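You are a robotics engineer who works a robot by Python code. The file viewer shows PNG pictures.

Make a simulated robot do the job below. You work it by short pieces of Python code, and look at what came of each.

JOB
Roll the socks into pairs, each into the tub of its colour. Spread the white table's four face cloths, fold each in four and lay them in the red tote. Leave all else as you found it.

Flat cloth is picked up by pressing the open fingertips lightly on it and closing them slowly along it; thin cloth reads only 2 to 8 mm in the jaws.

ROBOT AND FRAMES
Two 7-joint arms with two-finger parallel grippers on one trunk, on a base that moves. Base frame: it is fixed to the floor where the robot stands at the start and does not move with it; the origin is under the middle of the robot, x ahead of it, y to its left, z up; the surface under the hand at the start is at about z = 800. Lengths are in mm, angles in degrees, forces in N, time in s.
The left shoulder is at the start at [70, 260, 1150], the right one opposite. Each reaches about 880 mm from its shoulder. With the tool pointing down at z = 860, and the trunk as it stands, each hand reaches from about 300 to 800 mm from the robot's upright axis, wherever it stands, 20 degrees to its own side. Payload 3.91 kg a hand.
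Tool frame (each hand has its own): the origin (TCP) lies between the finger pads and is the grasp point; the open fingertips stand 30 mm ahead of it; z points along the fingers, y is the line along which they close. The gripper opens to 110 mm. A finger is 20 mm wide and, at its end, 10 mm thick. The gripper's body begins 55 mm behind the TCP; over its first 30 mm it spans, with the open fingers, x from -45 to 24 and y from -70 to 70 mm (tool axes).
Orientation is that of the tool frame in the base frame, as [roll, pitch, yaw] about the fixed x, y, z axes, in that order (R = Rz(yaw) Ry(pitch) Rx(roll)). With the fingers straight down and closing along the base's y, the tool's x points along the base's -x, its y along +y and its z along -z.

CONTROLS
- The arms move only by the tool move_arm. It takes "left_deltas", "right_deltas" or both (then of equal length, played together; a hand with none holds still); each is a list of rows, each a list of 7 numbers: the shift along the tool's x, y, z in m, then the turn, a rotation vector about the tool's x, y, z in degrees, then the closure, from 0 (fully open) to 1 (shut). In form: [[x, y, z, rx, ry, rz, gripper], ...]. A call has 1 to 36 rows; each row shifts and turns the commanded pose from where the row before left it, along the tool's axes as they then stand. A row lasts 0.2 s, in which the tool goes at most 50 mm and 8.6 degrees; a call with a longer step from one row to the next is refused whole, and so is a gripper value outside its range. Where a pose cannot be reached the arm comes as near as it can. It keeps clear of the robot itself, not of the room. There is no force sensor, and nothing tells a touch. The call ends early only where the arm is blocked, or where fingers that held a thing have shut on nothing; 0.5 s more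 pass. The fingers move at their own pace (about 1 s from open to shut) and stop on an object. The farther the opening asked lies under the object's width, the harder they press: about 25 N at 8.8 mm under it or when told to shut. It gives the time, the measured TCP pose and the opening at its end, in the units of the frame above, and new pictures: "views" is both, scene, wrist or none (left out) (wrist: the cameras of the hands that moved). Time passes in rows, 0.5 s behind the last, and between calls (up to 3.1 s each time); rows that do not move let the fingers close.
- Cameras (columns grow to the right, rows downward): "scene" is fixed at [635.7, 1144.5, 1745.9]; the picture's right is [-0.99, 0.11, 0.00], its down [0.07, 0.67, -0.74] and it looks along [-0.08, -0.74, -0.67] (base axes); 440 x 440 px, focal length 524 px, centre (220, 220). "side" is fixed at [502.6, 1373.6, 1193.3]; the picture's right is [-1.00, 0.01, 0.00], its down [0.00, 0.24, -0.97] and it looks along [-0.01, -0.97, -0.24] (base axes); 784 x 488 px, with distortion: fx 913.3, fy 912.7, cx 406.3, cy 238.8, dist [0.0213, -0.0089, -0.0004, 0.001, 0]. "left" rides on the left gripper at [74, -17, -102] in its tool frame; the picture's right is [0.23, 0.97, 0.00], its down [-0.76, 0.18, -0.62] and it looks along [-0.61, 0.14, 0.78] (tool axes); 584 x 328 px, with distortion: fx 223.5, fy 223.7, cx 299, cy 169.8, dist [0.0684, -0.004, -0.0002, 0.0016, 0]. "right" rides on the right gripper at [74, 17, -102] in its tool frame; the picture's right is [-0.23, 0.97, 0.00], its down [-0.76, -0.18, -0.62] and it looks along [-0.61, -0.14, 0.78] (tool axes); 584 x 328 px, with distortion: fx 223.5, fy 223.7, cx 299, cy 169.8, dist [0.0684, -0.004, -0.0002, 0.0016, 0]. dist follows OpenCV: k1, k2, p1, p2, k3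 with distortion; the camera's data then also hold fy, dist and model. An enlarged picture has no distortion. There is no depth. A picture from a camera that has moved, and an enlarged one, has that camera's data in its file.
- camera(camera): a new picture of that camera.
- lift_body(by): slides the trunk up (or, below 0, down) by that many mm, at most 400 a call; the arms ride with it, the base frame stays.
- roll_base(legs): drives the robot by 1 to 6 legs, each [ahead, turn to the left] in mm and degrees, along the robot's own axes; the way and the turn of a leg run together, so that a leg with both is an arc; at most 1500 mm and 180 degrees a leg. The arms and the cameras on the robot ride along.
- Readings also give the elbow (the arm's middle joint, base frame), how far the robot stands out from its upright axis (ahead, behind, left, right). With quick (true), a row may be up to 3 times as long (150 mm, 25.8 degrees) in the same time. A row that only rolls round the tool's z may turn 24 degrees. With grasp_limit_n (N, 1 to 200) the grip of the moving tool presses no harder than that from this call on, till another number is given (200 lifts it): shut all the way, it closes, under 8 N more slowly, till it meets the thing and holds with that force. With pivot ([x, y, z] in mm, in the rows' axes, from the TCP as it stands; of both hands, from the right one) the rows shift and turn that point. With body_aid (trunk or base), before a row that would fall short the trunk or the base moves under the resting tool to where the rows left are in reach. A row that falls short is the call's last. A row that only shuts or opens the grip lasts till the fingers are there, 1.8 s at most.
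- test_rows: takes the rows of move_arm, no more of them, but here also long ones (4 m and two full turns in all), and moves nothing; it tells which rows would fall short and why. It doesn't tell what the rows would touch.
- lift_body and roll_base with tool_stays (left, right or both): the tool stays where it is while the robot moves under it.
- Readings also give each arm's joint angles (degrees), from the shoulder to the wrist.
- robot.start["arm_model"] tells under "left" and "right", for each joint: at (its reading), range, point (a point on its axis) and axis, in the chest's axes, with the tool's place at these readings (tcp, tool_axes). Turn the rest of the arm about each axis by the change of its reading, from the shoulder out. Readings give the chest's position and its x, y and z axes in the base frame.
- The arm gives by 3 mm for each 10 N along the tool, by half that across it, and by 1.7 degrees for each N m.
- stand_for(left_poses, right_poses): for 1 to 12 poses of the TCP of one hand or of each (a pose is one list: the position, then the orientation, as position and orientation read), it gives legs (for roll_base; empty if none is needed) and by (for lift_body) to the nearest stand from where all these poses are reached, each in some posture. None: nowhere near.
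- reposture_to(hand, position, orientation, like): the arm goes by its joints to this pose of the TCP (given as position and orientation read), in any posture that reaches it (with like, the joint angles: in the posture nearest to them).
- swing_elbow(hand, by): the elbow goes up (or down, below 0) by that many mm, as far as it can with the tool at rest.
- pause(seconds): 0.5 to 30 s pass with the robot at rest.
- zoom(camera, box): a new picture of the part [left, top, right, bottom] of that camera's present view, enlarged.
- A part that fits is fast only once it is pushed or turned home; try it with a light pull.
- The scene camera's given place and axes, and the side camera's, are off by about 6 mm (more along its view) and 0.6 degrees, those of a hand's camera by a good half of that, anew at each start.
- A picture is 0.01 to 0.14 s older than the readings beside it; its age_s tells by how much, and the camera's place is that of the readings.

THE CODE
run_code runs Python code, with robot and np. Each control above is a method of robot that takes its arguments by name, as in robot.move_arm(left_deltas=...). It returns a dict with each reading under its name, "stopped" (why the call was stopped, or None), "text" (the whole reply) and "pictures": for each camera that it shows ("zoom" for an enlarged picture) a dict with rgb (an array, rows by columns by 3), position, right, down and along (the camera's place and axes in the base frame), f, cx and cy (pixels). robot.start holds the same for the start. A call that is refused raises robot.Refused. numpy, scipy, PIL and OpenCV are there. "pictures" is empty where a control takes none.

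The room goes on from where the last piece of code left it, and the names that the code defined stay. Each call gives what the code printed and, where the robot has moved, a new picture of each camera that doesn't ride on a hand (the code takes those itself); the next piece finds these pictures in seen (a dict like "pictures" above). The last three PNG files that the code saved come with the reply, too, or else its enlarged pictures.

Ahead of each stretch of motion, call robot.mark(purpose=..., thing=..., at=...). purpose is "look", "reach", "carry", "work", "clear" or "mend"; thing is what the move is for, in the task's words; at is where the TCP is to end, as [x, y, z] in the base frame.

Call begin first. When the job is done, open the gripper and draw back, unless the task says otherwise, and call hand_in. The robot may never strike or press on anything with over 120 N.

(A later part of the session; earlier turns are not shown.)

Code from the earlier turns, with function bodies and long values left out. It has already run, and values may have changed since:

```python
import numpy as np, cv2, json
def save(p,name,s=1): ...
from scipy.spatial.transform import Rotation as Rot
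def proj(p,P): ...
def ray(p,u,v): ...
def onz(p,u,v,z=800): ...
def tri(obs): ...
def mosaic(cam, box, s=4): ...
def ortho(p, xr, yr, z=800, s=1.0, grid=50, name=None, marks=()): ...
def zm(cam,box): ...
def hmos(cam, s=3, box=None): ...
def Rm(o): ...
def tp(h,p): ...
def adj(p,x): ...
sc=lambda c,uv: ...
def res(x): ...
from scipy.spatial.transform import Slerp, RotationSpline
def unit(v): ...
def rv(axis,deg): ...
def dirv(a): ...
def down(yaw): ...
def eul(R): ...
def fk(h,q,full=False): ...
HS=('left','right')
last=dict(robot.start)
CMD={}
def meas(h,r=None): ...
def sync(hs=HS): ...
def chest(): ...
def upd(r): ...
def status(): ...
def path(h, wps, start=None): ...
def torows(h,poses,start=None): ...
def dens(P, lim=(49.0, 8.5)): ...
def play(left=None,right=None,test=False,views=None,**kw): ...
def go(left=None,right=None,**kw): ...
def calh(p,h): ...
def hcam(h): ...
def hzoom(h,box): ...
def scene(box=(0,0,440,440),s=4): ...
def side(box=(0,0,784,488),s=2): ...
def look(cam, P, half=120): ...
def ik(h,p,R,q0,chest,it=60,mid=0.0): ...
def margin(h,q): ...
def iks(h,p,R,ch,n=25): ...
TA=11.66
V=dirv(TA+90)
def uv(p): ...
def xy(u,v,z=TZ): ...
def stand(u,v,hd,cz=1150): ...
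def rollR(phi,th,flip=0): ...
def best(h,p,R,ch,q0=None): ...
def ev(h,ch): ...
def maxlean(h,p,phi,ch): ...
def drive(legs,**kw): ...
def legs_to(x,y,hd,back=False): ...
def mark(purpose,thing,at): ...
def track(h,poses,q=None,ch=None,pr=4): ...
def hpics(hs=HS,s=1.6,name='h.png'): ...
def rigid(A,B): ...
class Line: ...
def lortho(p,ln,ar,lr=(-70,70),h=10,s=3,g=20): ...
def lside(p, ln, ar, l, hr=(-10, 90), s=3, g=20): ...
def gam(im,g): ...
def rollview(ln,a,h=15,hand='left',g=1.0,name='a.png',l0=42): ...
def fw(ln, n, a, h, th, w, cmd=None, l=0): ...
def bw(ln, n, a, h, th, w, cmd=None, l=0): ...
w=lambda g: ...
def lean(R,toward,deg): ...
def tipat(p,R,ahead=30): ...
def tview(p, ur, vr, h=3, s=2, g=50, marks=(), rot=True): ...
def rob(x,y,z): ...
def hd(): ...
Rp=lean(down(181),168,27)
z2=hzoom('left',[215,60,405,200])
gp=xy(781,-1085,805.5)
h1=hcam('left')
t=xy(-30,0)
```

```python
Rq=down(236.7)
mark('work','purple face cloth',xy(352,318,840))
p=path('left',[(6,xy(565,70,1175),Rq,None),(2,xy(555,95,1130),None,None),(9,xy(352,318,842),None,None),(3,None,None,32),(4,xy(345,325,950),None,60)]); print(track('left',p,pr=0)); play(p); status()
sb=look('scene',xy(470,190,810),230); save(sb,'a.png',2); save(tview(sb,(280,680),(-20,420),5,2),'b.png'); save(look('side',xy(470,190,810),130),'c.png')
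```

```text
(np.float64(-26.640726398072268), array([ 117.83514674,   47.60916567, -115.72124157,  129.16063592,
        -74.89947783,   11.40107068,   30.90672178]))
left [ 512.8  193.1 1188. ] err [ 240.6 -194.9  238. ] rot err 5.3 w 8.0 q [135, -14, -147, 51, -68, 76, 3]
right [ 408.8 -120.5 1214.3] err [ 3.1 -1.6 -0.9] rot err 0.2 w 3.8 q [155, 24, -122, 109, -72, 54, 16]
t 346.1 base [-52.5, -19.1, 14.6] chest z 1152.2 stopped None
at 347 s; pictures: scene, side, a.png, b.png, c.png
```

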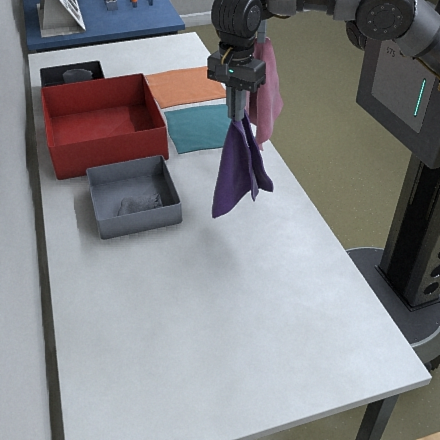

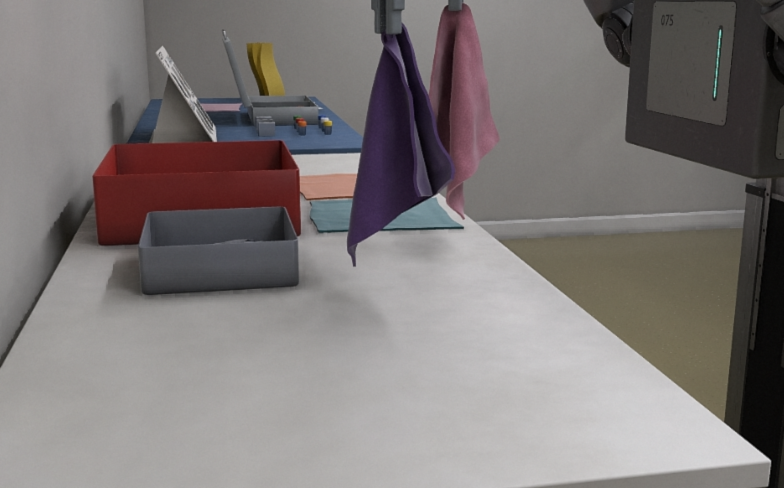

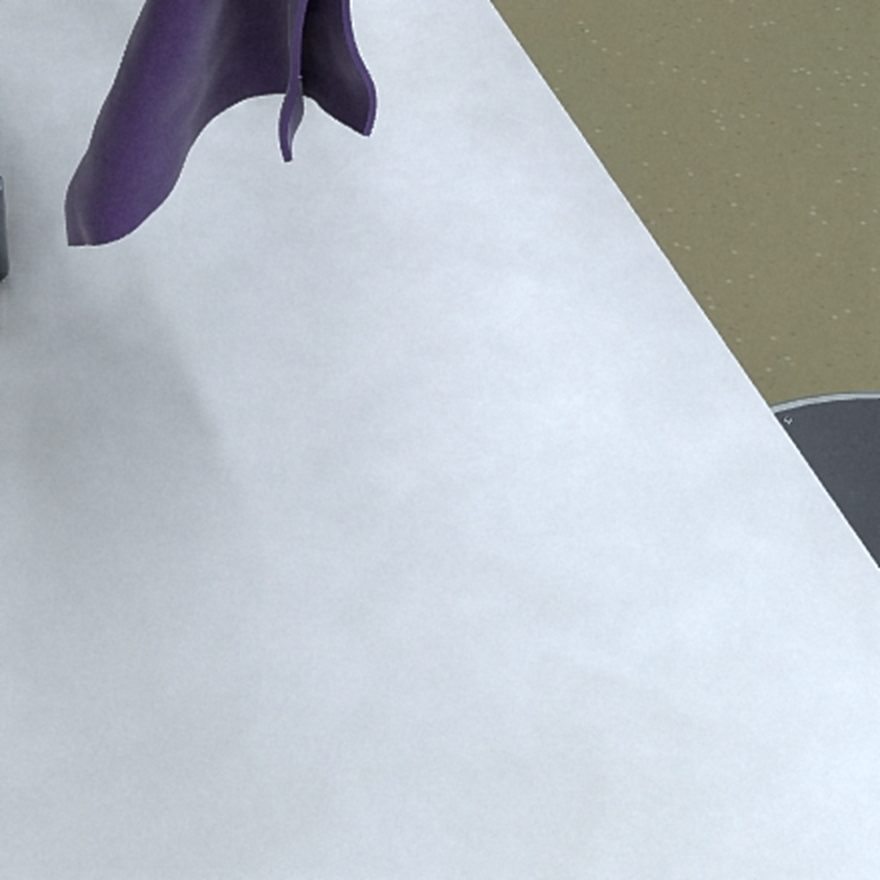

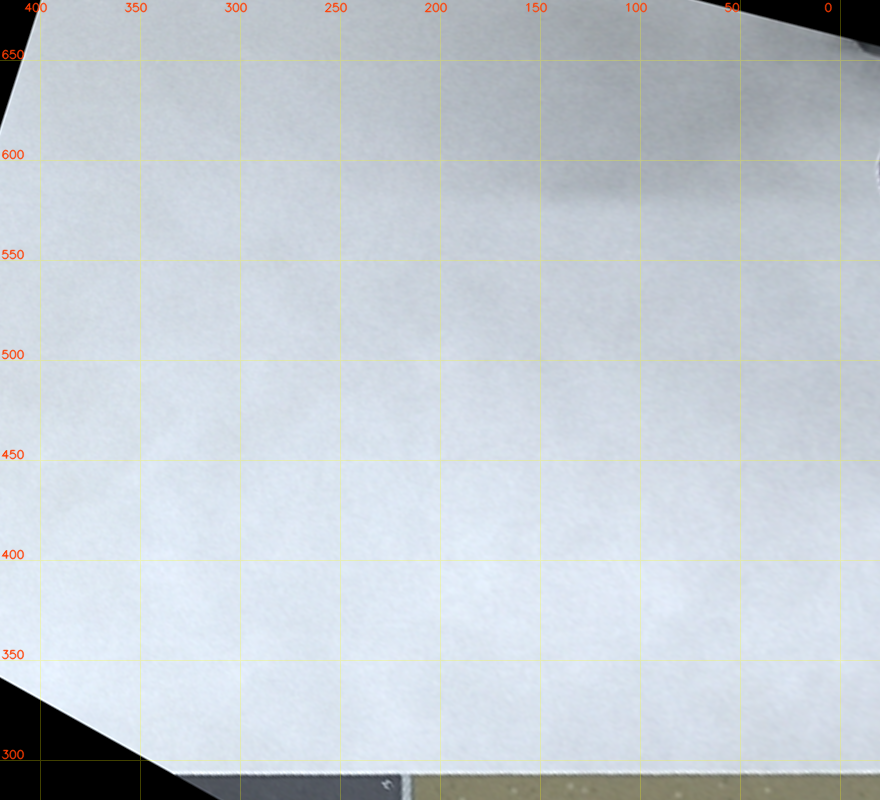

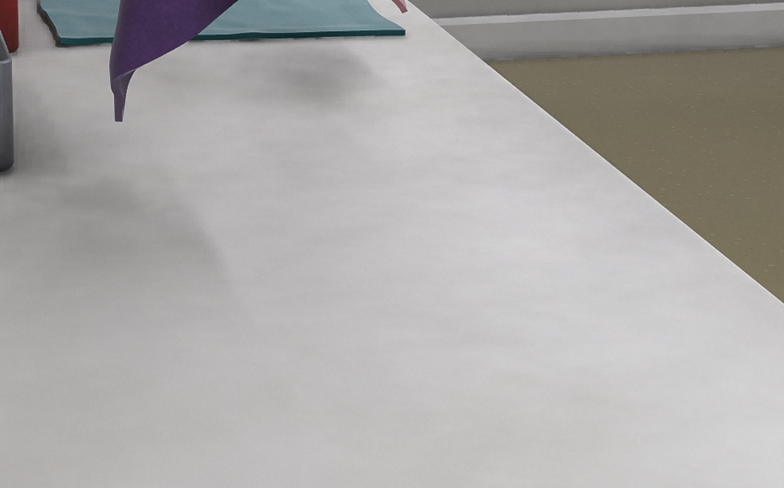

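```python
print(last['text'][-700:])
sync(['left']); CMD['left'][2]=0.
_play0=play
def play(left=None,right=None,test=False,check=True,**kw):
    if not test and check:
        P=dens({h:v for h,v in(('left',left),('right',right)) if v},(149.,25.) if kw.get('quick') else (49.,8.5)); n=len(next(iter(P.values()))); stp=int(np.ceil(n/36))
        t=robot.test_rows(**{h+'_deltas':torows(h,v[::-1][::stp][::-1]) for h,v in P.items()})['text']
        if 'every row is in reach' not in t: raise RuntimeError('NOT MOVED: '+t)
    w0={h:CMD[h][2] for h in HS}
    r=_play0(left,right,test=test,**kw)
    if not test:
        for h,v in(('left',left),('right',right)):
            if v and np.linalg.norm(meas(h)[0]-CMD[h][0])>15: print(r['text'][-400:]); sync([h]); CMD[h][2]=w0[h]; raise RuntimeError('fell short '+h)
    return r
save(side((300,0,560,290),3),'a.png'); save(scene((190,20,320,240),4),'b.png'); H=hpics(s=1.4)
```

```text
0.0, 212.0, 1391.0]
left hand out of reach, approached as far as the arm can: row 7 (row 7: joint 3 at its end (1 is at the shoulder); short by 11.0 mm and 1.0 degrees)
right_position: [408.8, -120.5, 1214.3]
right_orientation: [-180.0, 0.2, -15.1]
right_gripper_width: 3.8
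right_joint angles: [155.2, 24.5, -122.4, 109.1, -71.9, 54.3, 15.8]
right_elbow: [271.0, -341.0, 1468.0]
left joints allow a turn about the tool's z of: [180.0, -180.0]
trunk travel left (down, up): [-662.0, 278.0]
robot x, y, heading: [-52.5, -19.1, 14.6]
stands out: [680.0, 280.0, 330.0, 470.0]
chest position: [-53.9, -21.4, 1152.2]
chest axes: [[0.9674, 0.2534, -0.0008], [-0.2534, 0.9674, 0.0012], [0.0011, -0.001, 1.0]]
at 352 s; pictures: a.png, b.png, h.png
```

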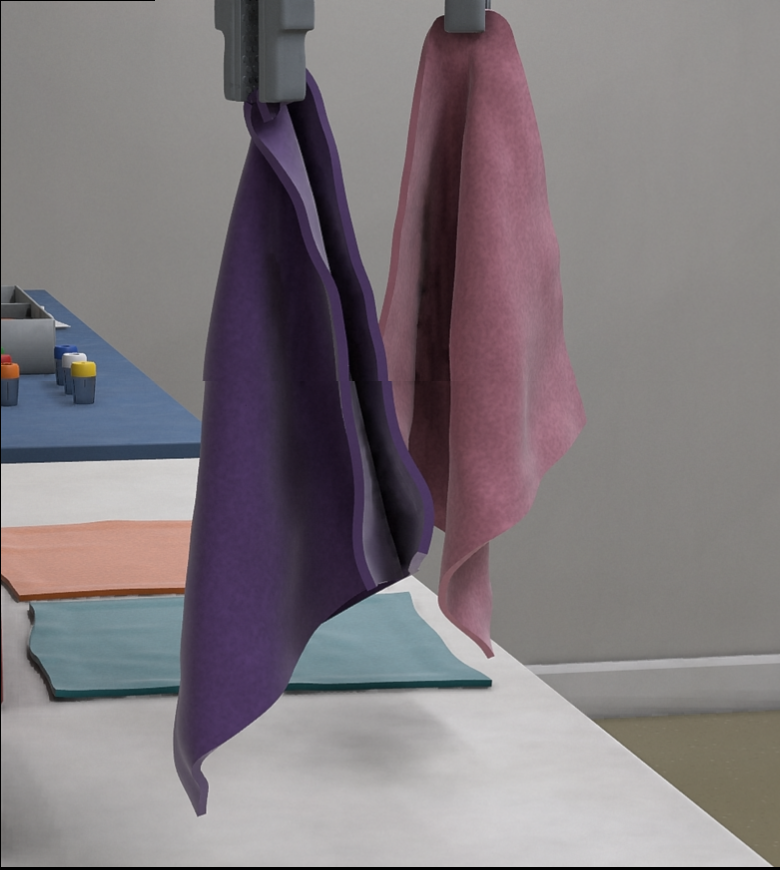

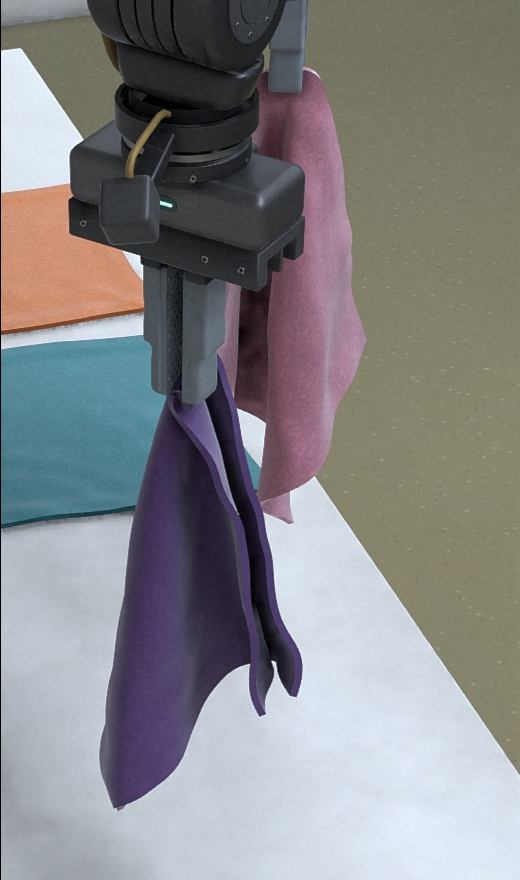

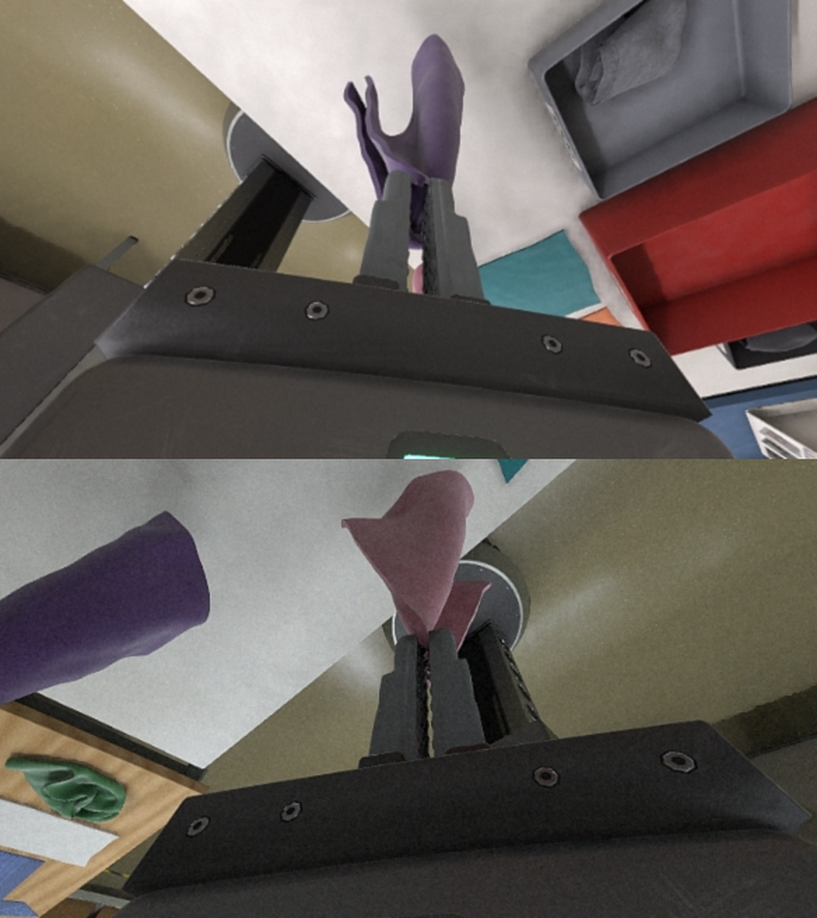

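```python
mark('work','purple face cloth',xy(352,318,842))
p=path('left',[(6,xy(545,105,1150),down(146),None),(9,xy(352,318,842),None,None),(3,None,None,32),(4,xy(345,325,960),down(170),60)]); print(track('left',p,pr=0)); play(p); status()
sb=look('scene',xy(470,190,810),230); save(sb,'a.png',2); save(tview(sb,(280,680),(-20,420),5,2),'b.png'); save(look('side',xy(470,190,810),130),'c.png')
```

```text
(np.float64(-1.6022707150322446), array([ 119.3673205 ,   47.89255675, -115.51952854,  129.26507405,
        -75.37329023,   12.96290632,  -35.9774625 ]))
left [271.3 386.2 958.3] err [-0.9 -1.8 -1.7] rot err 0.5 w 60.2 q [122, 47, -119, 130, -72, 13, -35]
right [ 407.7 -119.2 1215. ] err [ 2.  -0.3 -0.2] rot err 0.1 w 3.8 q [155, 24, -122, 109, -72, 54, 16]
t 359.9 base [-52.5, -19.1, 14.6] chest z 1152.4 stopped None
at 360 s; pictures: scene, side, a.png, b.png, c.png
```

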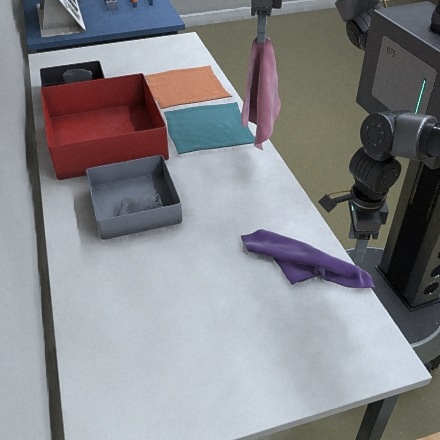

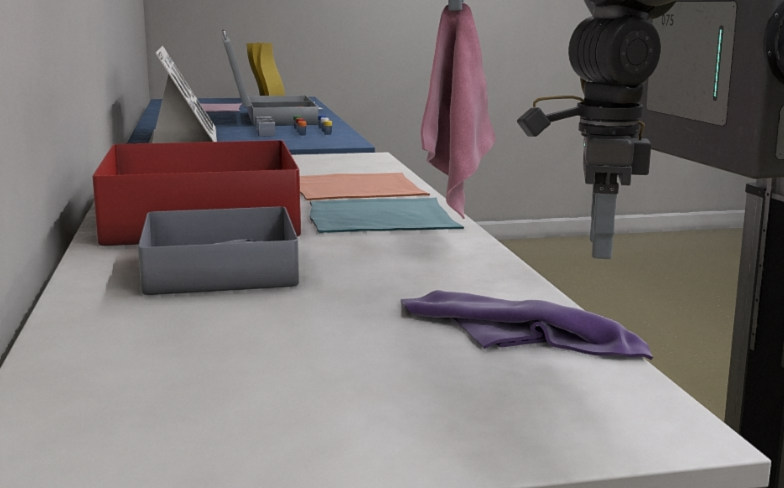

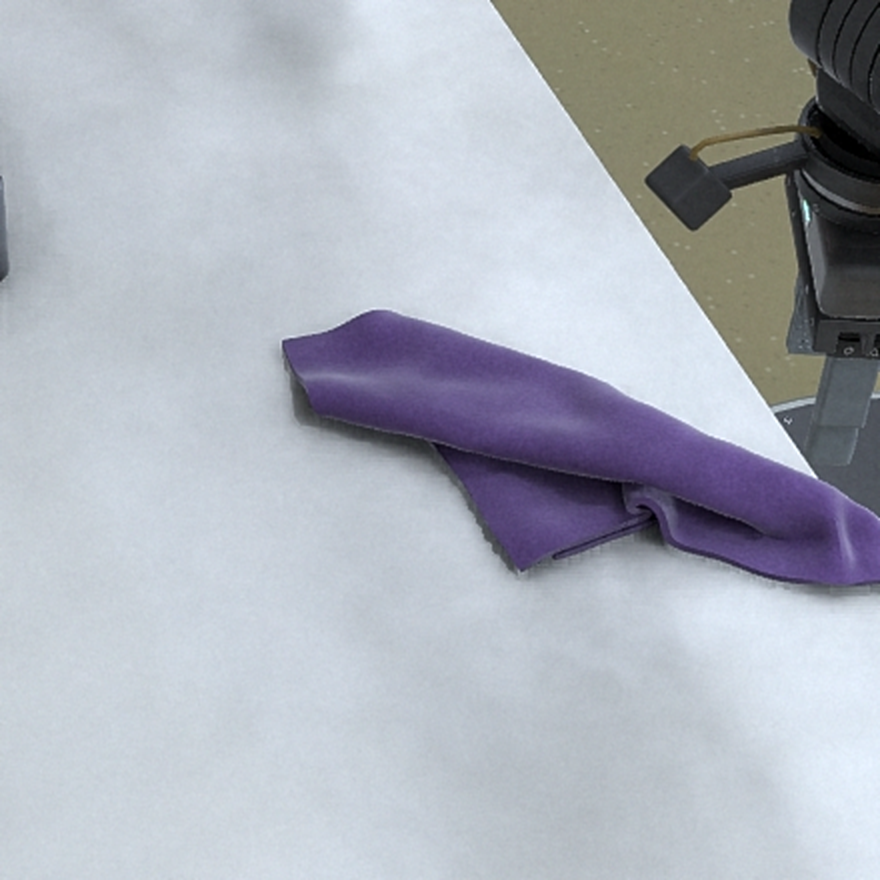

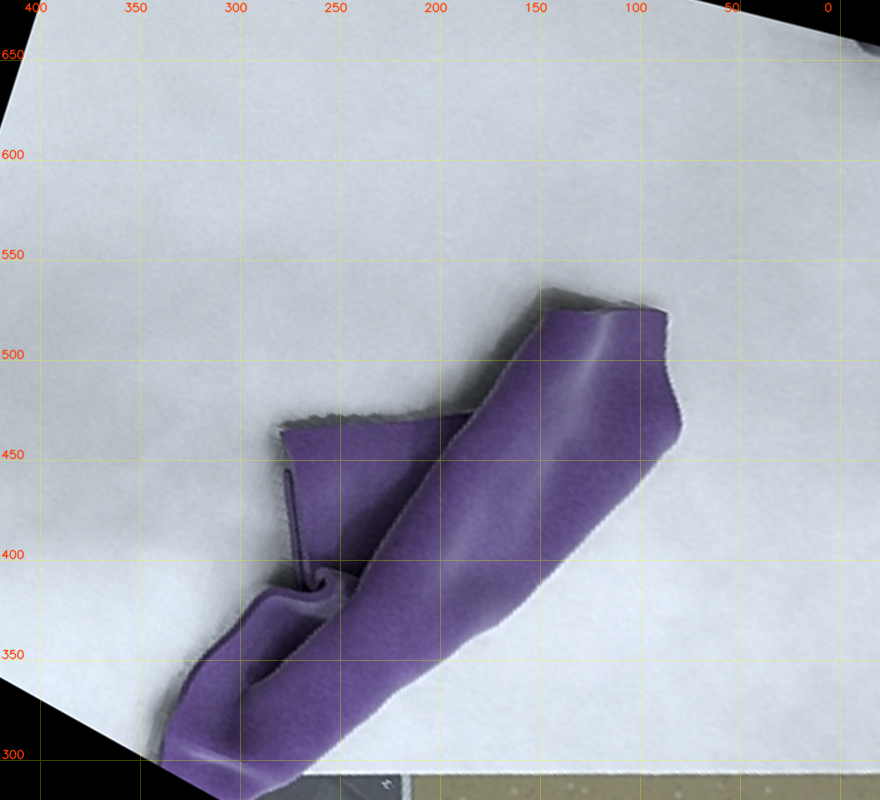

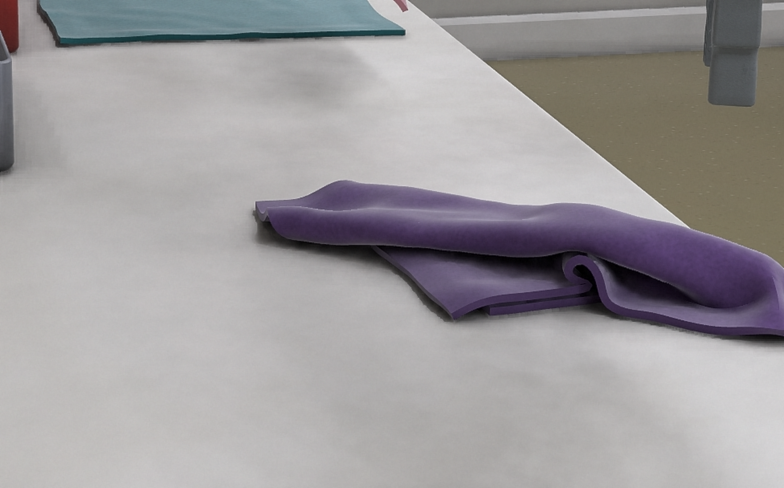

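```python
pc=meas('right')[0]-[0,0,210]
sd=look('side',pc,190); sc_=look('scene',pc,190); rz=hzoom('right',[200,0,420,150])
save(sd,'a.png',1.3); save(sc_,'b.png',2); save(rz,'c.png',1.6)
```

```text
at 360 s; pictures: a.png, b.png, c.png
```

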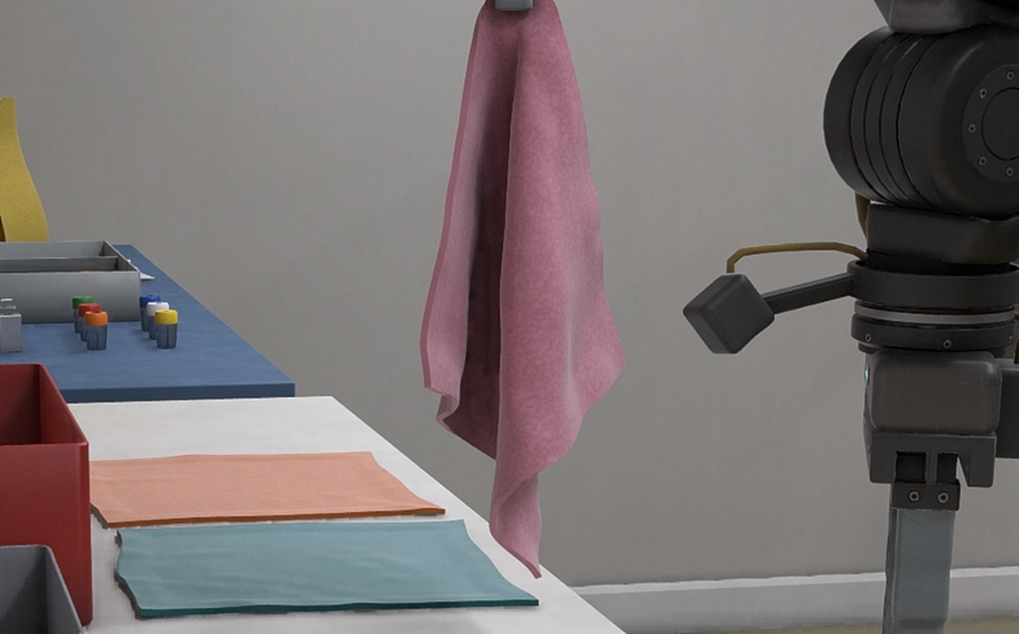

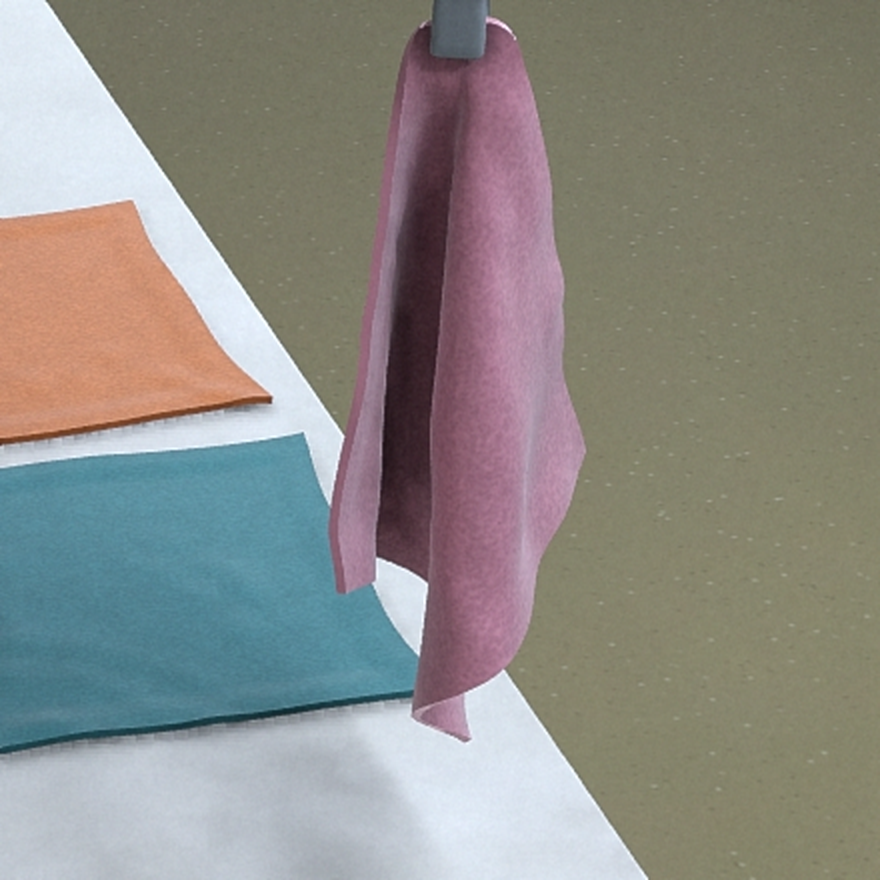

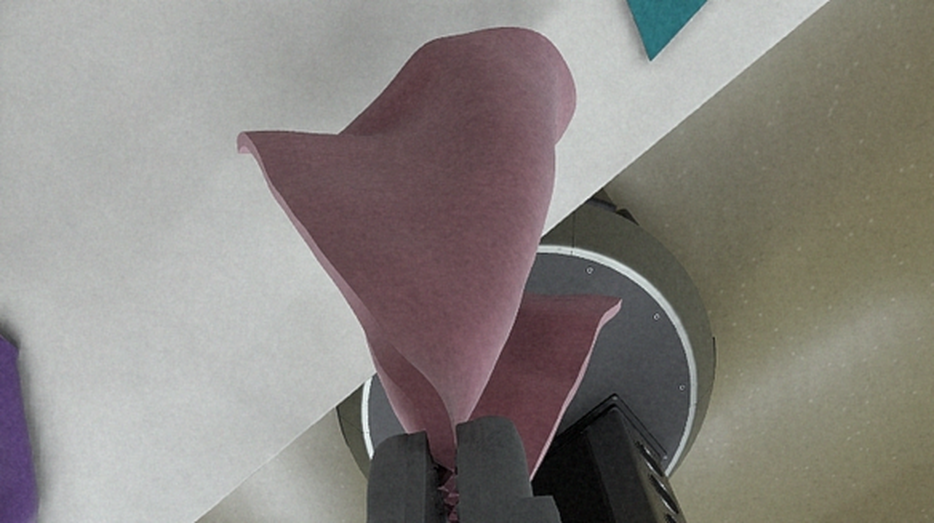

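```python
E,e=tri([(sd,428/1.3,388/1.3),(sc_,341/2,593/2),(rz,241/1.6,150/1.6)]); print('E',E.round(0),uv(E).round(0),np.round(e,1))
E2,e=tri([(sd,424/1.3,345/1.3),(sc_,333/2,522/2)]); print('edge above',E2.round(0),uv(E2).round(0),np.round(e,1))
E3,e=tri([(sd,457/1.3,405/1.3),(rz,340/1.6,133/1.6)]); print('lower edge',E3.round(0),uv(E3).round(0),np.round(e,1))
Fc,e=tri([(sd,626/1.3,362/1.3),(sc_,586/2,450/2),(rz,620/1.6,300/1.6)]); print('F',Fc.round(0),uv(Fc).round(0),np.round(e,1))
Cc,e=tri([(sd,540/1.3,577/1.3),(sc_,468/2,740/2)]); print('low',Cc.round(0),uv(Cc).round(0),np.round(e,1))
Sp,e=tri([(sd,493/1.3,520/1.3),(sc_,414/2,712/2)]); print('lobe',Sp.round(0),uv(Sp).round(0),np.round(e,1))
print('right tips',uv(meas('right')[0]))
```

```text
E [459. -60. 971.] [ 437. -151.] [0.6 1.3 1.6]
edge above [461. -79. 994.] [ 436. -170.] [0. 0.]
lower edge [442. -93. 956.] [ 414. -181.] [0.9 0.9]
F [ 334. -166.  971.] [ 294. -230.] [1.1 0.7 1.3]
low [ 388. -125.  845.] [ 354. -201.] [0.4 0.4]
lobe [420. -88. 888.] [ 393. -171.] [1.1 1.1]
right tips [ 375.19601015 -199.13785166]
at 360 s; pictures: none, as the robot has not moved
```

```python
Re=lean(down(TA+90-8),TA+90-8,62); ge=xy(431,-180,969)
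mark('reach','pink face cloth',tipat(ge,Re))
p=path('left',[(7,xy(420,90,1040),lean(down(TA+110),TA+90,35),None),(7,tipat(ge,Re,85),Re,56)]); print(track('left',p,pr=4))
pL=p[-1]
Rl=lean(lean(down(TA+90),TA+90,25),TA+180,15); Rr=lean(lean(down(TA+270),TA-90,25),TA+180,15)
pl2=path('left',[(4,tipat(ge,Re),None,None),(10,tipat(xy(500,-28,1120),Rl),Rl,None),(4,tipat(xy(565,-28,1050),Rl),Rl,None),(10,tipat(xy(350,-28,812),Rl),Rl,None)],pL)
pr2=path('right',[(4,None,None,None),(10,tipat(xy(500,-233,1120),Rr),Rr,None),(4,tipat(xy(565,-233,1050),Rr),Rr,None),(10,tipat(xy(350,-233,812),Rr),Rr,None)])
print(track('left',p+pl2,pr=5)); print(track('right',pr2,pr=5))
play(p); status(); H=hpics(('left',)); save(look('side',E,110),'a.png')
```

```text
0 [ 121.   50. -117.  130.  -70.   13.  -43.] m 14 elb [ 106.  570. 1278.]
4 [ 115.   41. -102.  121.  -57.   19.  -61.] m 23 elb [ 163.  536. 1275.]
8 [103.  28. -94. 109. -44.  17. -78.] m 35 elb [ 240.  478. 1228.]
12 [ 90.  16. -91.  97. -32.  16. -97.] m 39 elb [ 289.  413. 1155.]
13 [  88.   15.  -90.   95.  -30.   18. -102.] m 38 elb [ 290.  411. 1140.]
(np.float64(13.697018301544844), array([  88.15850687,   15.3995763 ,  -90.1781974 ,   95.06184929,
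        -29.73002476,   17.83752781, -102.07743205]))
0 [ 121.   50. -117.  130.  -70.   13.  -43.] m 14 elb [ 106.  570. 1278.]
5 [112.  37. -99. 117. -54.  20. -66.] m 27 elb [ 185.  520. 1270.]
10 [ 96.  20. -92. 103. -38.  15. -86.] m 41 elb [ 273.  440. 1191.]
15 [  86.   12.  -90.   93.  -30.   16. -103.] m 35 elb [ 298.  391. 1129.]
20 [ 94.   9. -90.  94. -40.  10. -98.] m 32 elb [ 304.  374. 1181.]
25 [116.  13. -91.  93. -57.  19. -94.] m 27 elb [ 261.  386. 1317.]
30 [ 117.    7. -102.   79.  -56.   21. -104.] m 28 elb [ 272.  352. 1318.]
35 [ 104.   12. -102.  100.  -53.   -1.  -96.] m 31 elb [ 290.  388. 1236.]
40 [  89.   10. -105.  122.  -55.  -29.  -83.] m 22 elb [ 303.  380. 1135.]
41 [  88.   10. -105.  123.  -56.  -31.  -82.] m 21 elb [ 303.  379. 1128.]
(np.float64(13.697018301544844), array([  87.53030902,    9.97197493, -105.15063845,  122.64477806,
        -55.94867475,  -30.73604142,  -82.43764391]))
0 [ 155.   25. -121.  109.  -73.   54.   16.] m 11 elb [ 274. -343. 1466.]
5 [ 154.   29. -117.  113.  -72.   46.   -3.] m 12 elb [ 278. -366. 1456.]
10 [ 143.   43. -112.  114.  -68.   29.  -67.] m 16 elb [ 320. -437. 1382.]
15 [ 127.   46. -110.   98.  -62.   27. -119.] m 22 elb [ 370. -438. 1313.]
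20 [ 111.   52. -107.  108.  -56.   12. -119.] m 28 elb [ 385. -462. 1237.]
25 [  88.   63. -104.  135.  -50.  -16. -117.] m 9 elb [ 350. -519. 1137.]
27 [  81.   65. -101.  137.  -49.  -21. -119.] m 7 elb [ 342. -526. 1118.]
(np.float64(6.528515452366065), array([  81.31208774,   64.70031531, -101.22191293,  137.47148455,
        -49.41925416,  -21.00902943, -118.62712826]))
left [ 454.8  -14.4 1009.5] err [ 1.1 -0.1  0.6] rot err 0.5 w 57.0 q [93, 15, -99, 96, -20, 19, -98]
right [ 407.9 -118.7 1214.9] err [ 2.2  0.2 -0.3] rot err 0.1 w 3.8 q [155, 24, -122, 109, -72, 54, 16]
t 363.7 base [-52.5, -19.1, 14.6] chest z 1152.4 stopped None
at 364 s; pictures: scene, side, h.png, a.png
```

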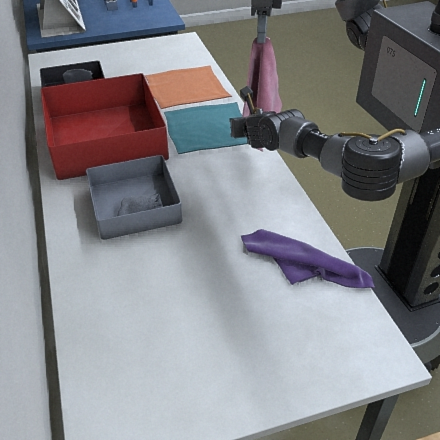

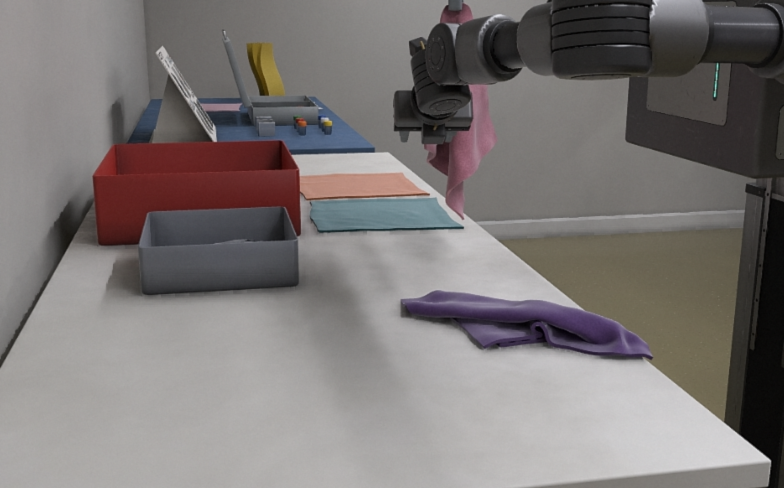

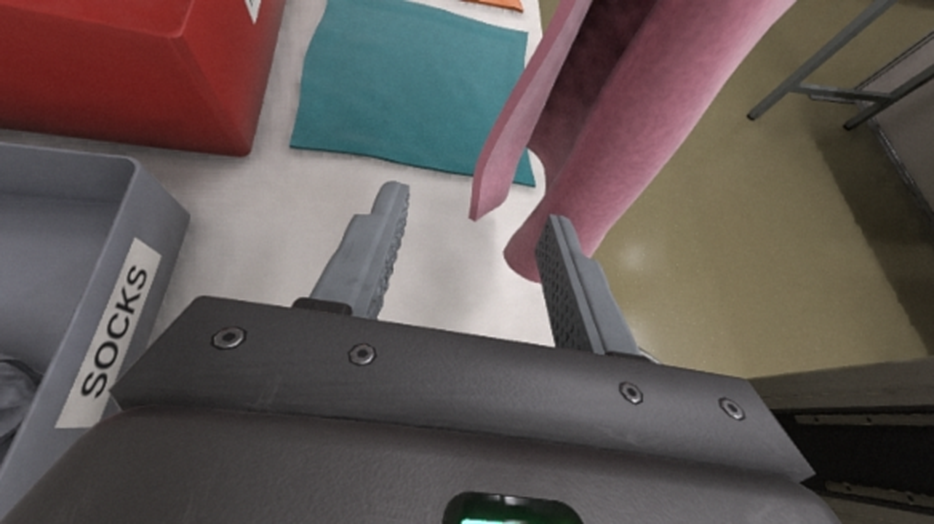

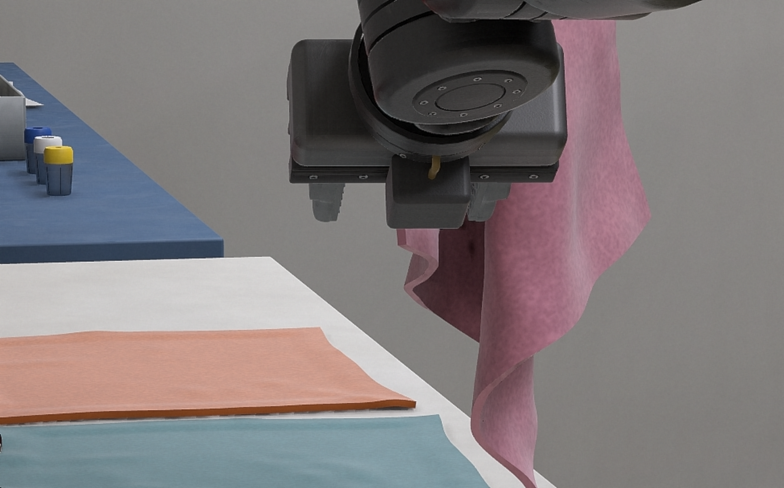

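```python
mark('reach','pink face cloth',tipat(ge,Re))
ge=xy(432,-181,969)
go([(2,tipat(ge,Re,55),None,40),(3,tipat(ge,Re),None,38),(4,None,None,0),(1,None,None,None)]); status(); H=hpics(('left',)); save(look('side',E,110),'a.png')
```

```text
left [459.2 -64.4 984.2] err [ 1.2 -0.9  1.1] rot err 0.3 w 3.1 q [90, 8, -100, 91, -19, 16, -98]
right [ 407.7 -119.3 1214.9] err [ 2.  -0.4 -0.3] rot err 0.1 w 3.8 q [155, 24, -122, 109, -72, 54, 16]
t 367.2 base [-52.5, -19.1, 14.6] chest z 1152.4 stopped None
at 368 s; pictures: scene, side, h.png, a.png
```

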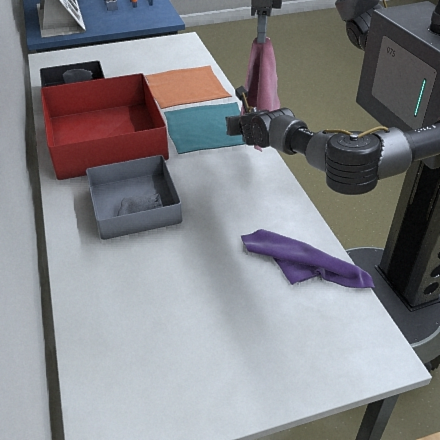

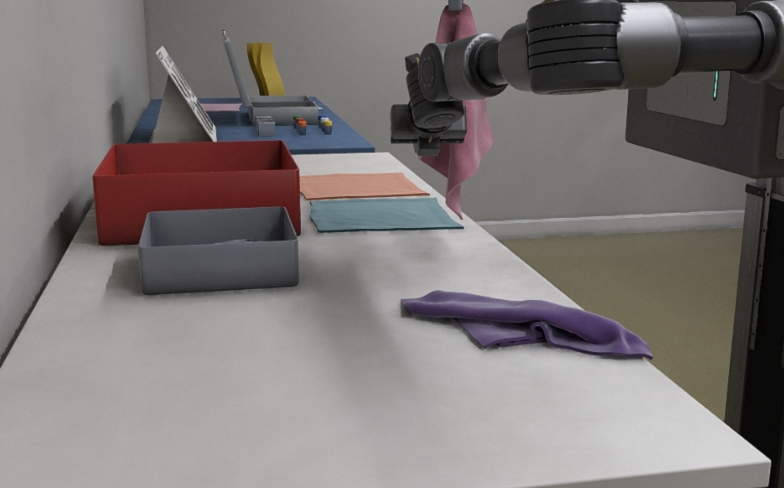

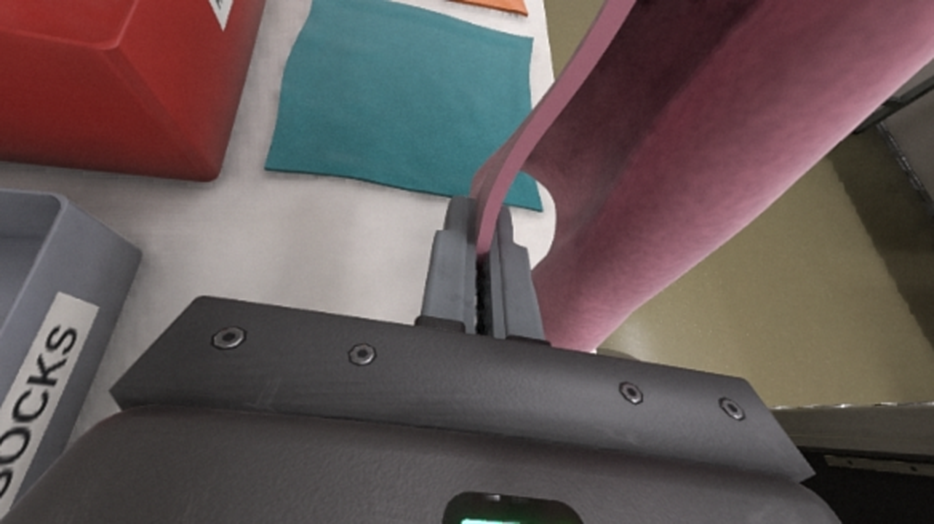

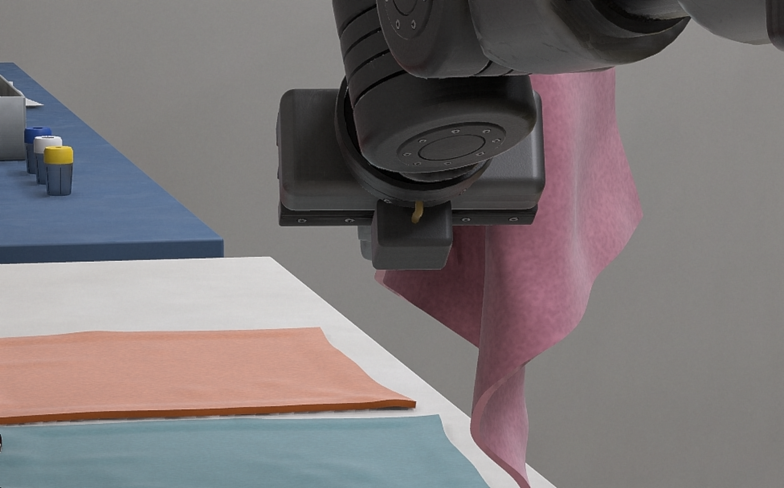

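```python
mark('work','pink face cloth',xy(540,-25,1075))
Rl=lean(lean(down(TA+90),TA+90,25),TA+180,15); Rr=lean(lean(down(TA+270),TA-90,25),TA+180,15)
def sl(A,B,t): return Slerp([0,1],Rot.from_matrix(np.array([A,B])))(t).as_matrix()
Rlm=sl(CMD['left'][1],Rl,.5); Rrm=sl(CMD['right'][1],Rr,.55)
pl=path('left',[(8,tipat(xy(480,-80,1015),Rlm),Rlm,None),(8,tipat(xy(545,-26,1062),Rl),Rl,None)])
pr_=path('right',[(8,tipat(xy(450,-225,1160),Rrm),Rrm,None),(8,tipat(xy(545,-240,1062),Rr),Rr,None)])
print([int(np.linalg.norm(a[0]+30*a[1][:,2]-b[0]-30*b[1][:,2])) for a,b in zip(pl,pr_)])
play(pl,pr_); status(); H=hpics(s=1.4); save(look('scene',xy(545,-130,950),230),'a.png',1.6)
```

```text
[223, 220, 215, 210, 207, 206, 207, 207, 205, 201, 199, 199, 203, 207, 212, 214]
left [ 530.2   95.2 1088.5] err [ 0.6 -0.5  0.2] rot err 0.6 w 3.1 q [121, 8, -110, 85, -46, 22, -96]
right [ 579.7 -139.2 1087.8] err [ 1.8 -0.5 -0.5] rot err 0.5 w 3.5 q [132, 44, -126, 99, -48, 29, -116]
t 371.4 base [-52.5, -19.1, 14.6] chest z 1152.2 stopped None
at 372 s; pictures: scene, side, h.png, a.png
```

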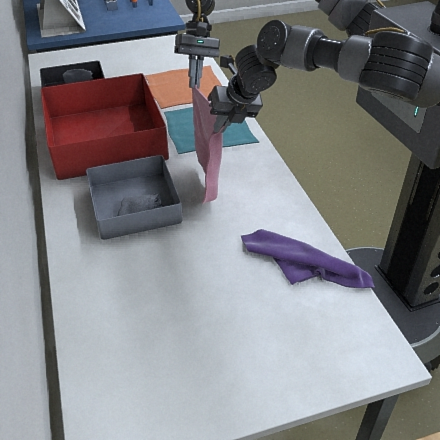

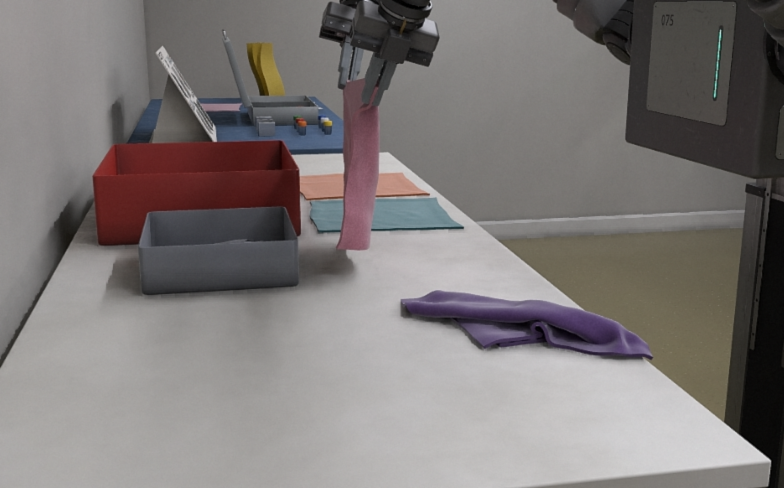

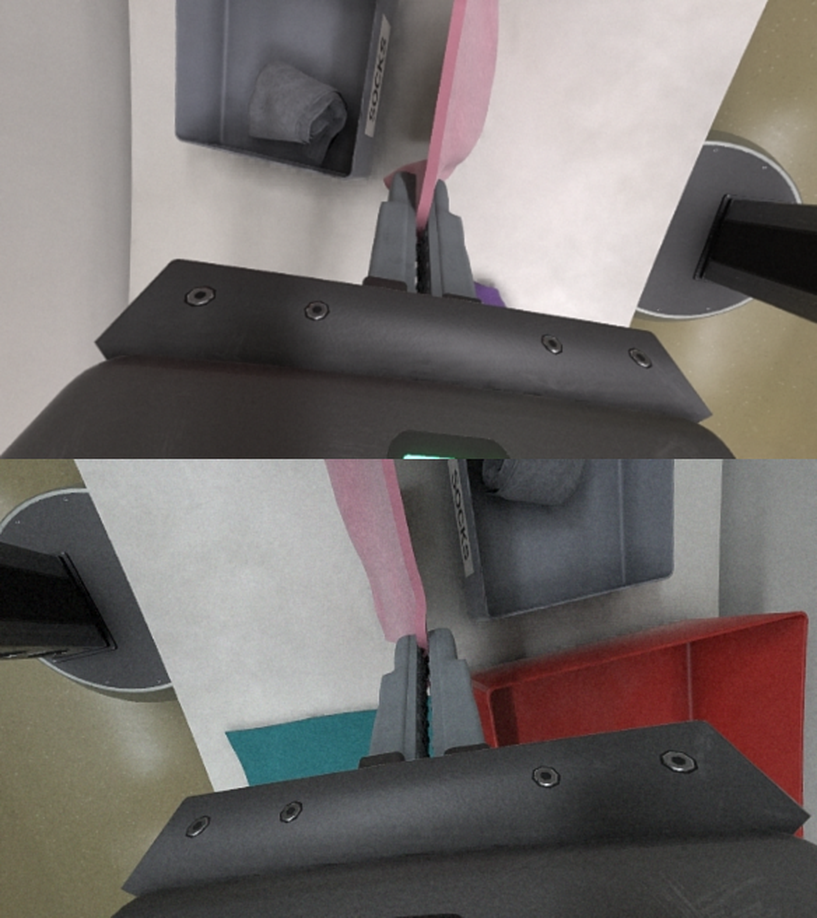

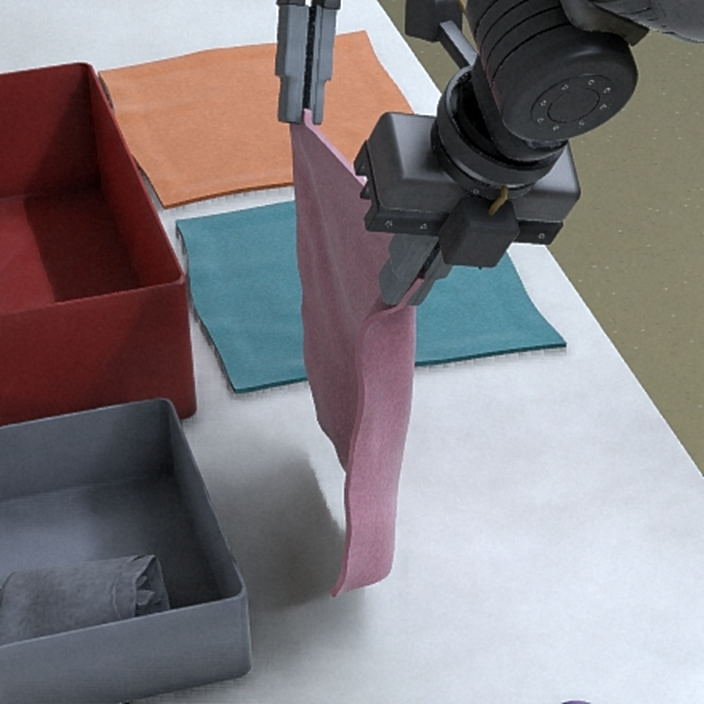

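```python
Rl2=lean(lean(down(TA+90),TA+90,15),TA+180,22); Rr2=lean(lean(down(TA+270),TA-90,15),TA+180,22)
mark('work','pink face cloth',xy(345,-25,840))
w=lambda v,R0,R1:[(3,tipat(xy(556,v,1028),R0),R0,None),(11,tipat(xy(356,v,822),R1),R1,None),(2,tipat(xy(347,v,812),R1),R1,None)]
pl=path('left',w(-24,Rl,Rl2));pr_=path('right',w(-240,Rr,Rr2)); print(track('left',pl,pr=0),track('right',pr_,pr=0))
play(pl,pr_); status()
mark('clear','pink face cloth',xy(340,0,930))
w=lambda v,R1,sg:[(3,tipat(xy(338,v,815),R1),R1,24),(3,tipat(xy(318,v+sg*12,860),R1),R1,40),(4,xy(350,v+sg*30,960),down(TA+(110 if sg>0 else 250)),50)]
go(w(-24,Rl2,1),w(-240,Rr2,-1)); status()
sb=scene((160,130,400,310),4); save(tview(sb,(260,680),(-320,400),5,1.7),'b.png'); save(look('side',xy(450,0,810),130),'c.png')
```

```text
(np.float64(18.715112806287877), array([  95.97636297,   -3.78968105, -112.93922493,  124.08996312,
        -65.28488719,  -34.13270574,  -61.53141027])) (np.float64(-5.6750042799398335), array([ 109.13585274,   46.95663553, -145.5       ,  142.5       ,
        -29.5256461 ,  -39.64270451, -110.4668909 ]))
left [334.   49.9 838.5] err [ 1.5 -2.1 -0.4] rot err 0.2 w 3.1 q [103, -8, -122, 124, -53, -33, -60]
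right [ 380.2 -175.1  838.3] err [ 0.9 -0.4 -0.6] rot err 0.1 w 3.5 q [102, 52, -132, 144, -42, -40, -107]
t 376.0 base [-52.5, -19.1, 14.6] chest z 1153.1 stopped None
Traceback (most recent call last):
  File "code89", line 9, in <module>
    go(w(-24,Rl2,1),w(-240,Rr2,-1)); status()
    ~~^^^^^^^^^^^^^^^^^^^^^^^^^^^^^
  File "code6", line 80, in go
    def go(left=None,right=None,**kw): return play(path('left',left) if left else None,path('right',right) if right else None,**kw)
                                              ~~~~^^^^^^^^^^^^^^^^^^^^^^^^^^^^^^^^^^^^^^^^^^^^^^^^^^^^^^^^^^^^^^^^^^^^^^^^^^^^^^^^^
  File "code82", line 9, in play
    if 'every row is in reach' not in t: raise RuntimeError('NOT MOVED: '+t)
                                         ^^^^^^^^^^^^^^^^^^^^^^^^^^^^^^^^^^^
RuntimeError: NOT MOVED: right hand would fall short: row 3, 4, 5, 6 (row 3: joint 3, 4 at its end (1 is at the shoulder); short by 5.0 mm and 1.0 degrees; another posture of the arm reaches the last pose; with body_aid the robot looks for a place from which the rows are in reach)
at 376 s; pictures: scene, side
```

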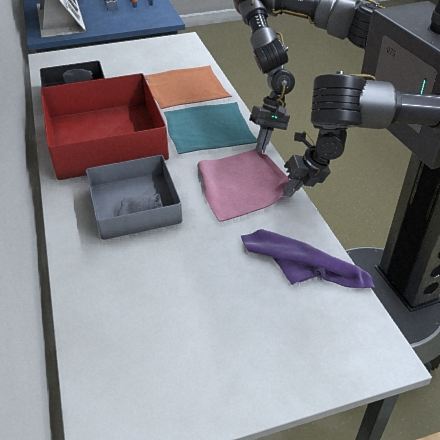

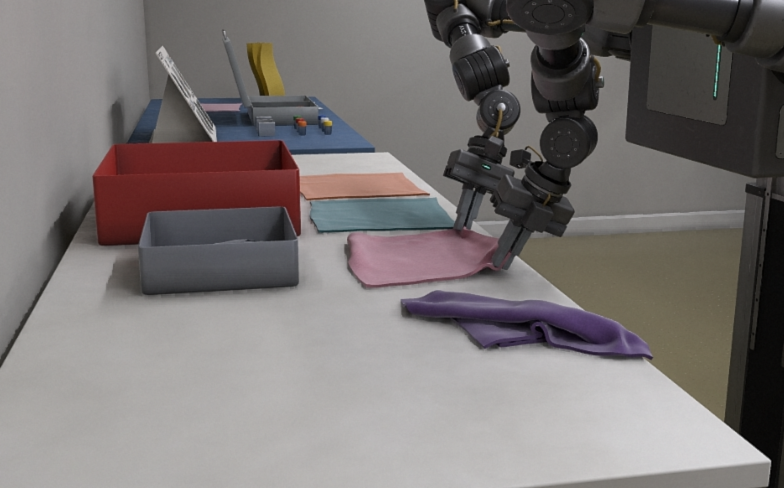

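```python
save(look('side',xy(520,-130,810),70),'a.png',1.3); sb=look('scene',xy(470,-130,810),190); save(sb,'b.png',2); save(tview(sb,(280,640),(-310,50),4,2),'c.png')
```

```text
at 376 s; pictures: a.png, b.png, c.png
```

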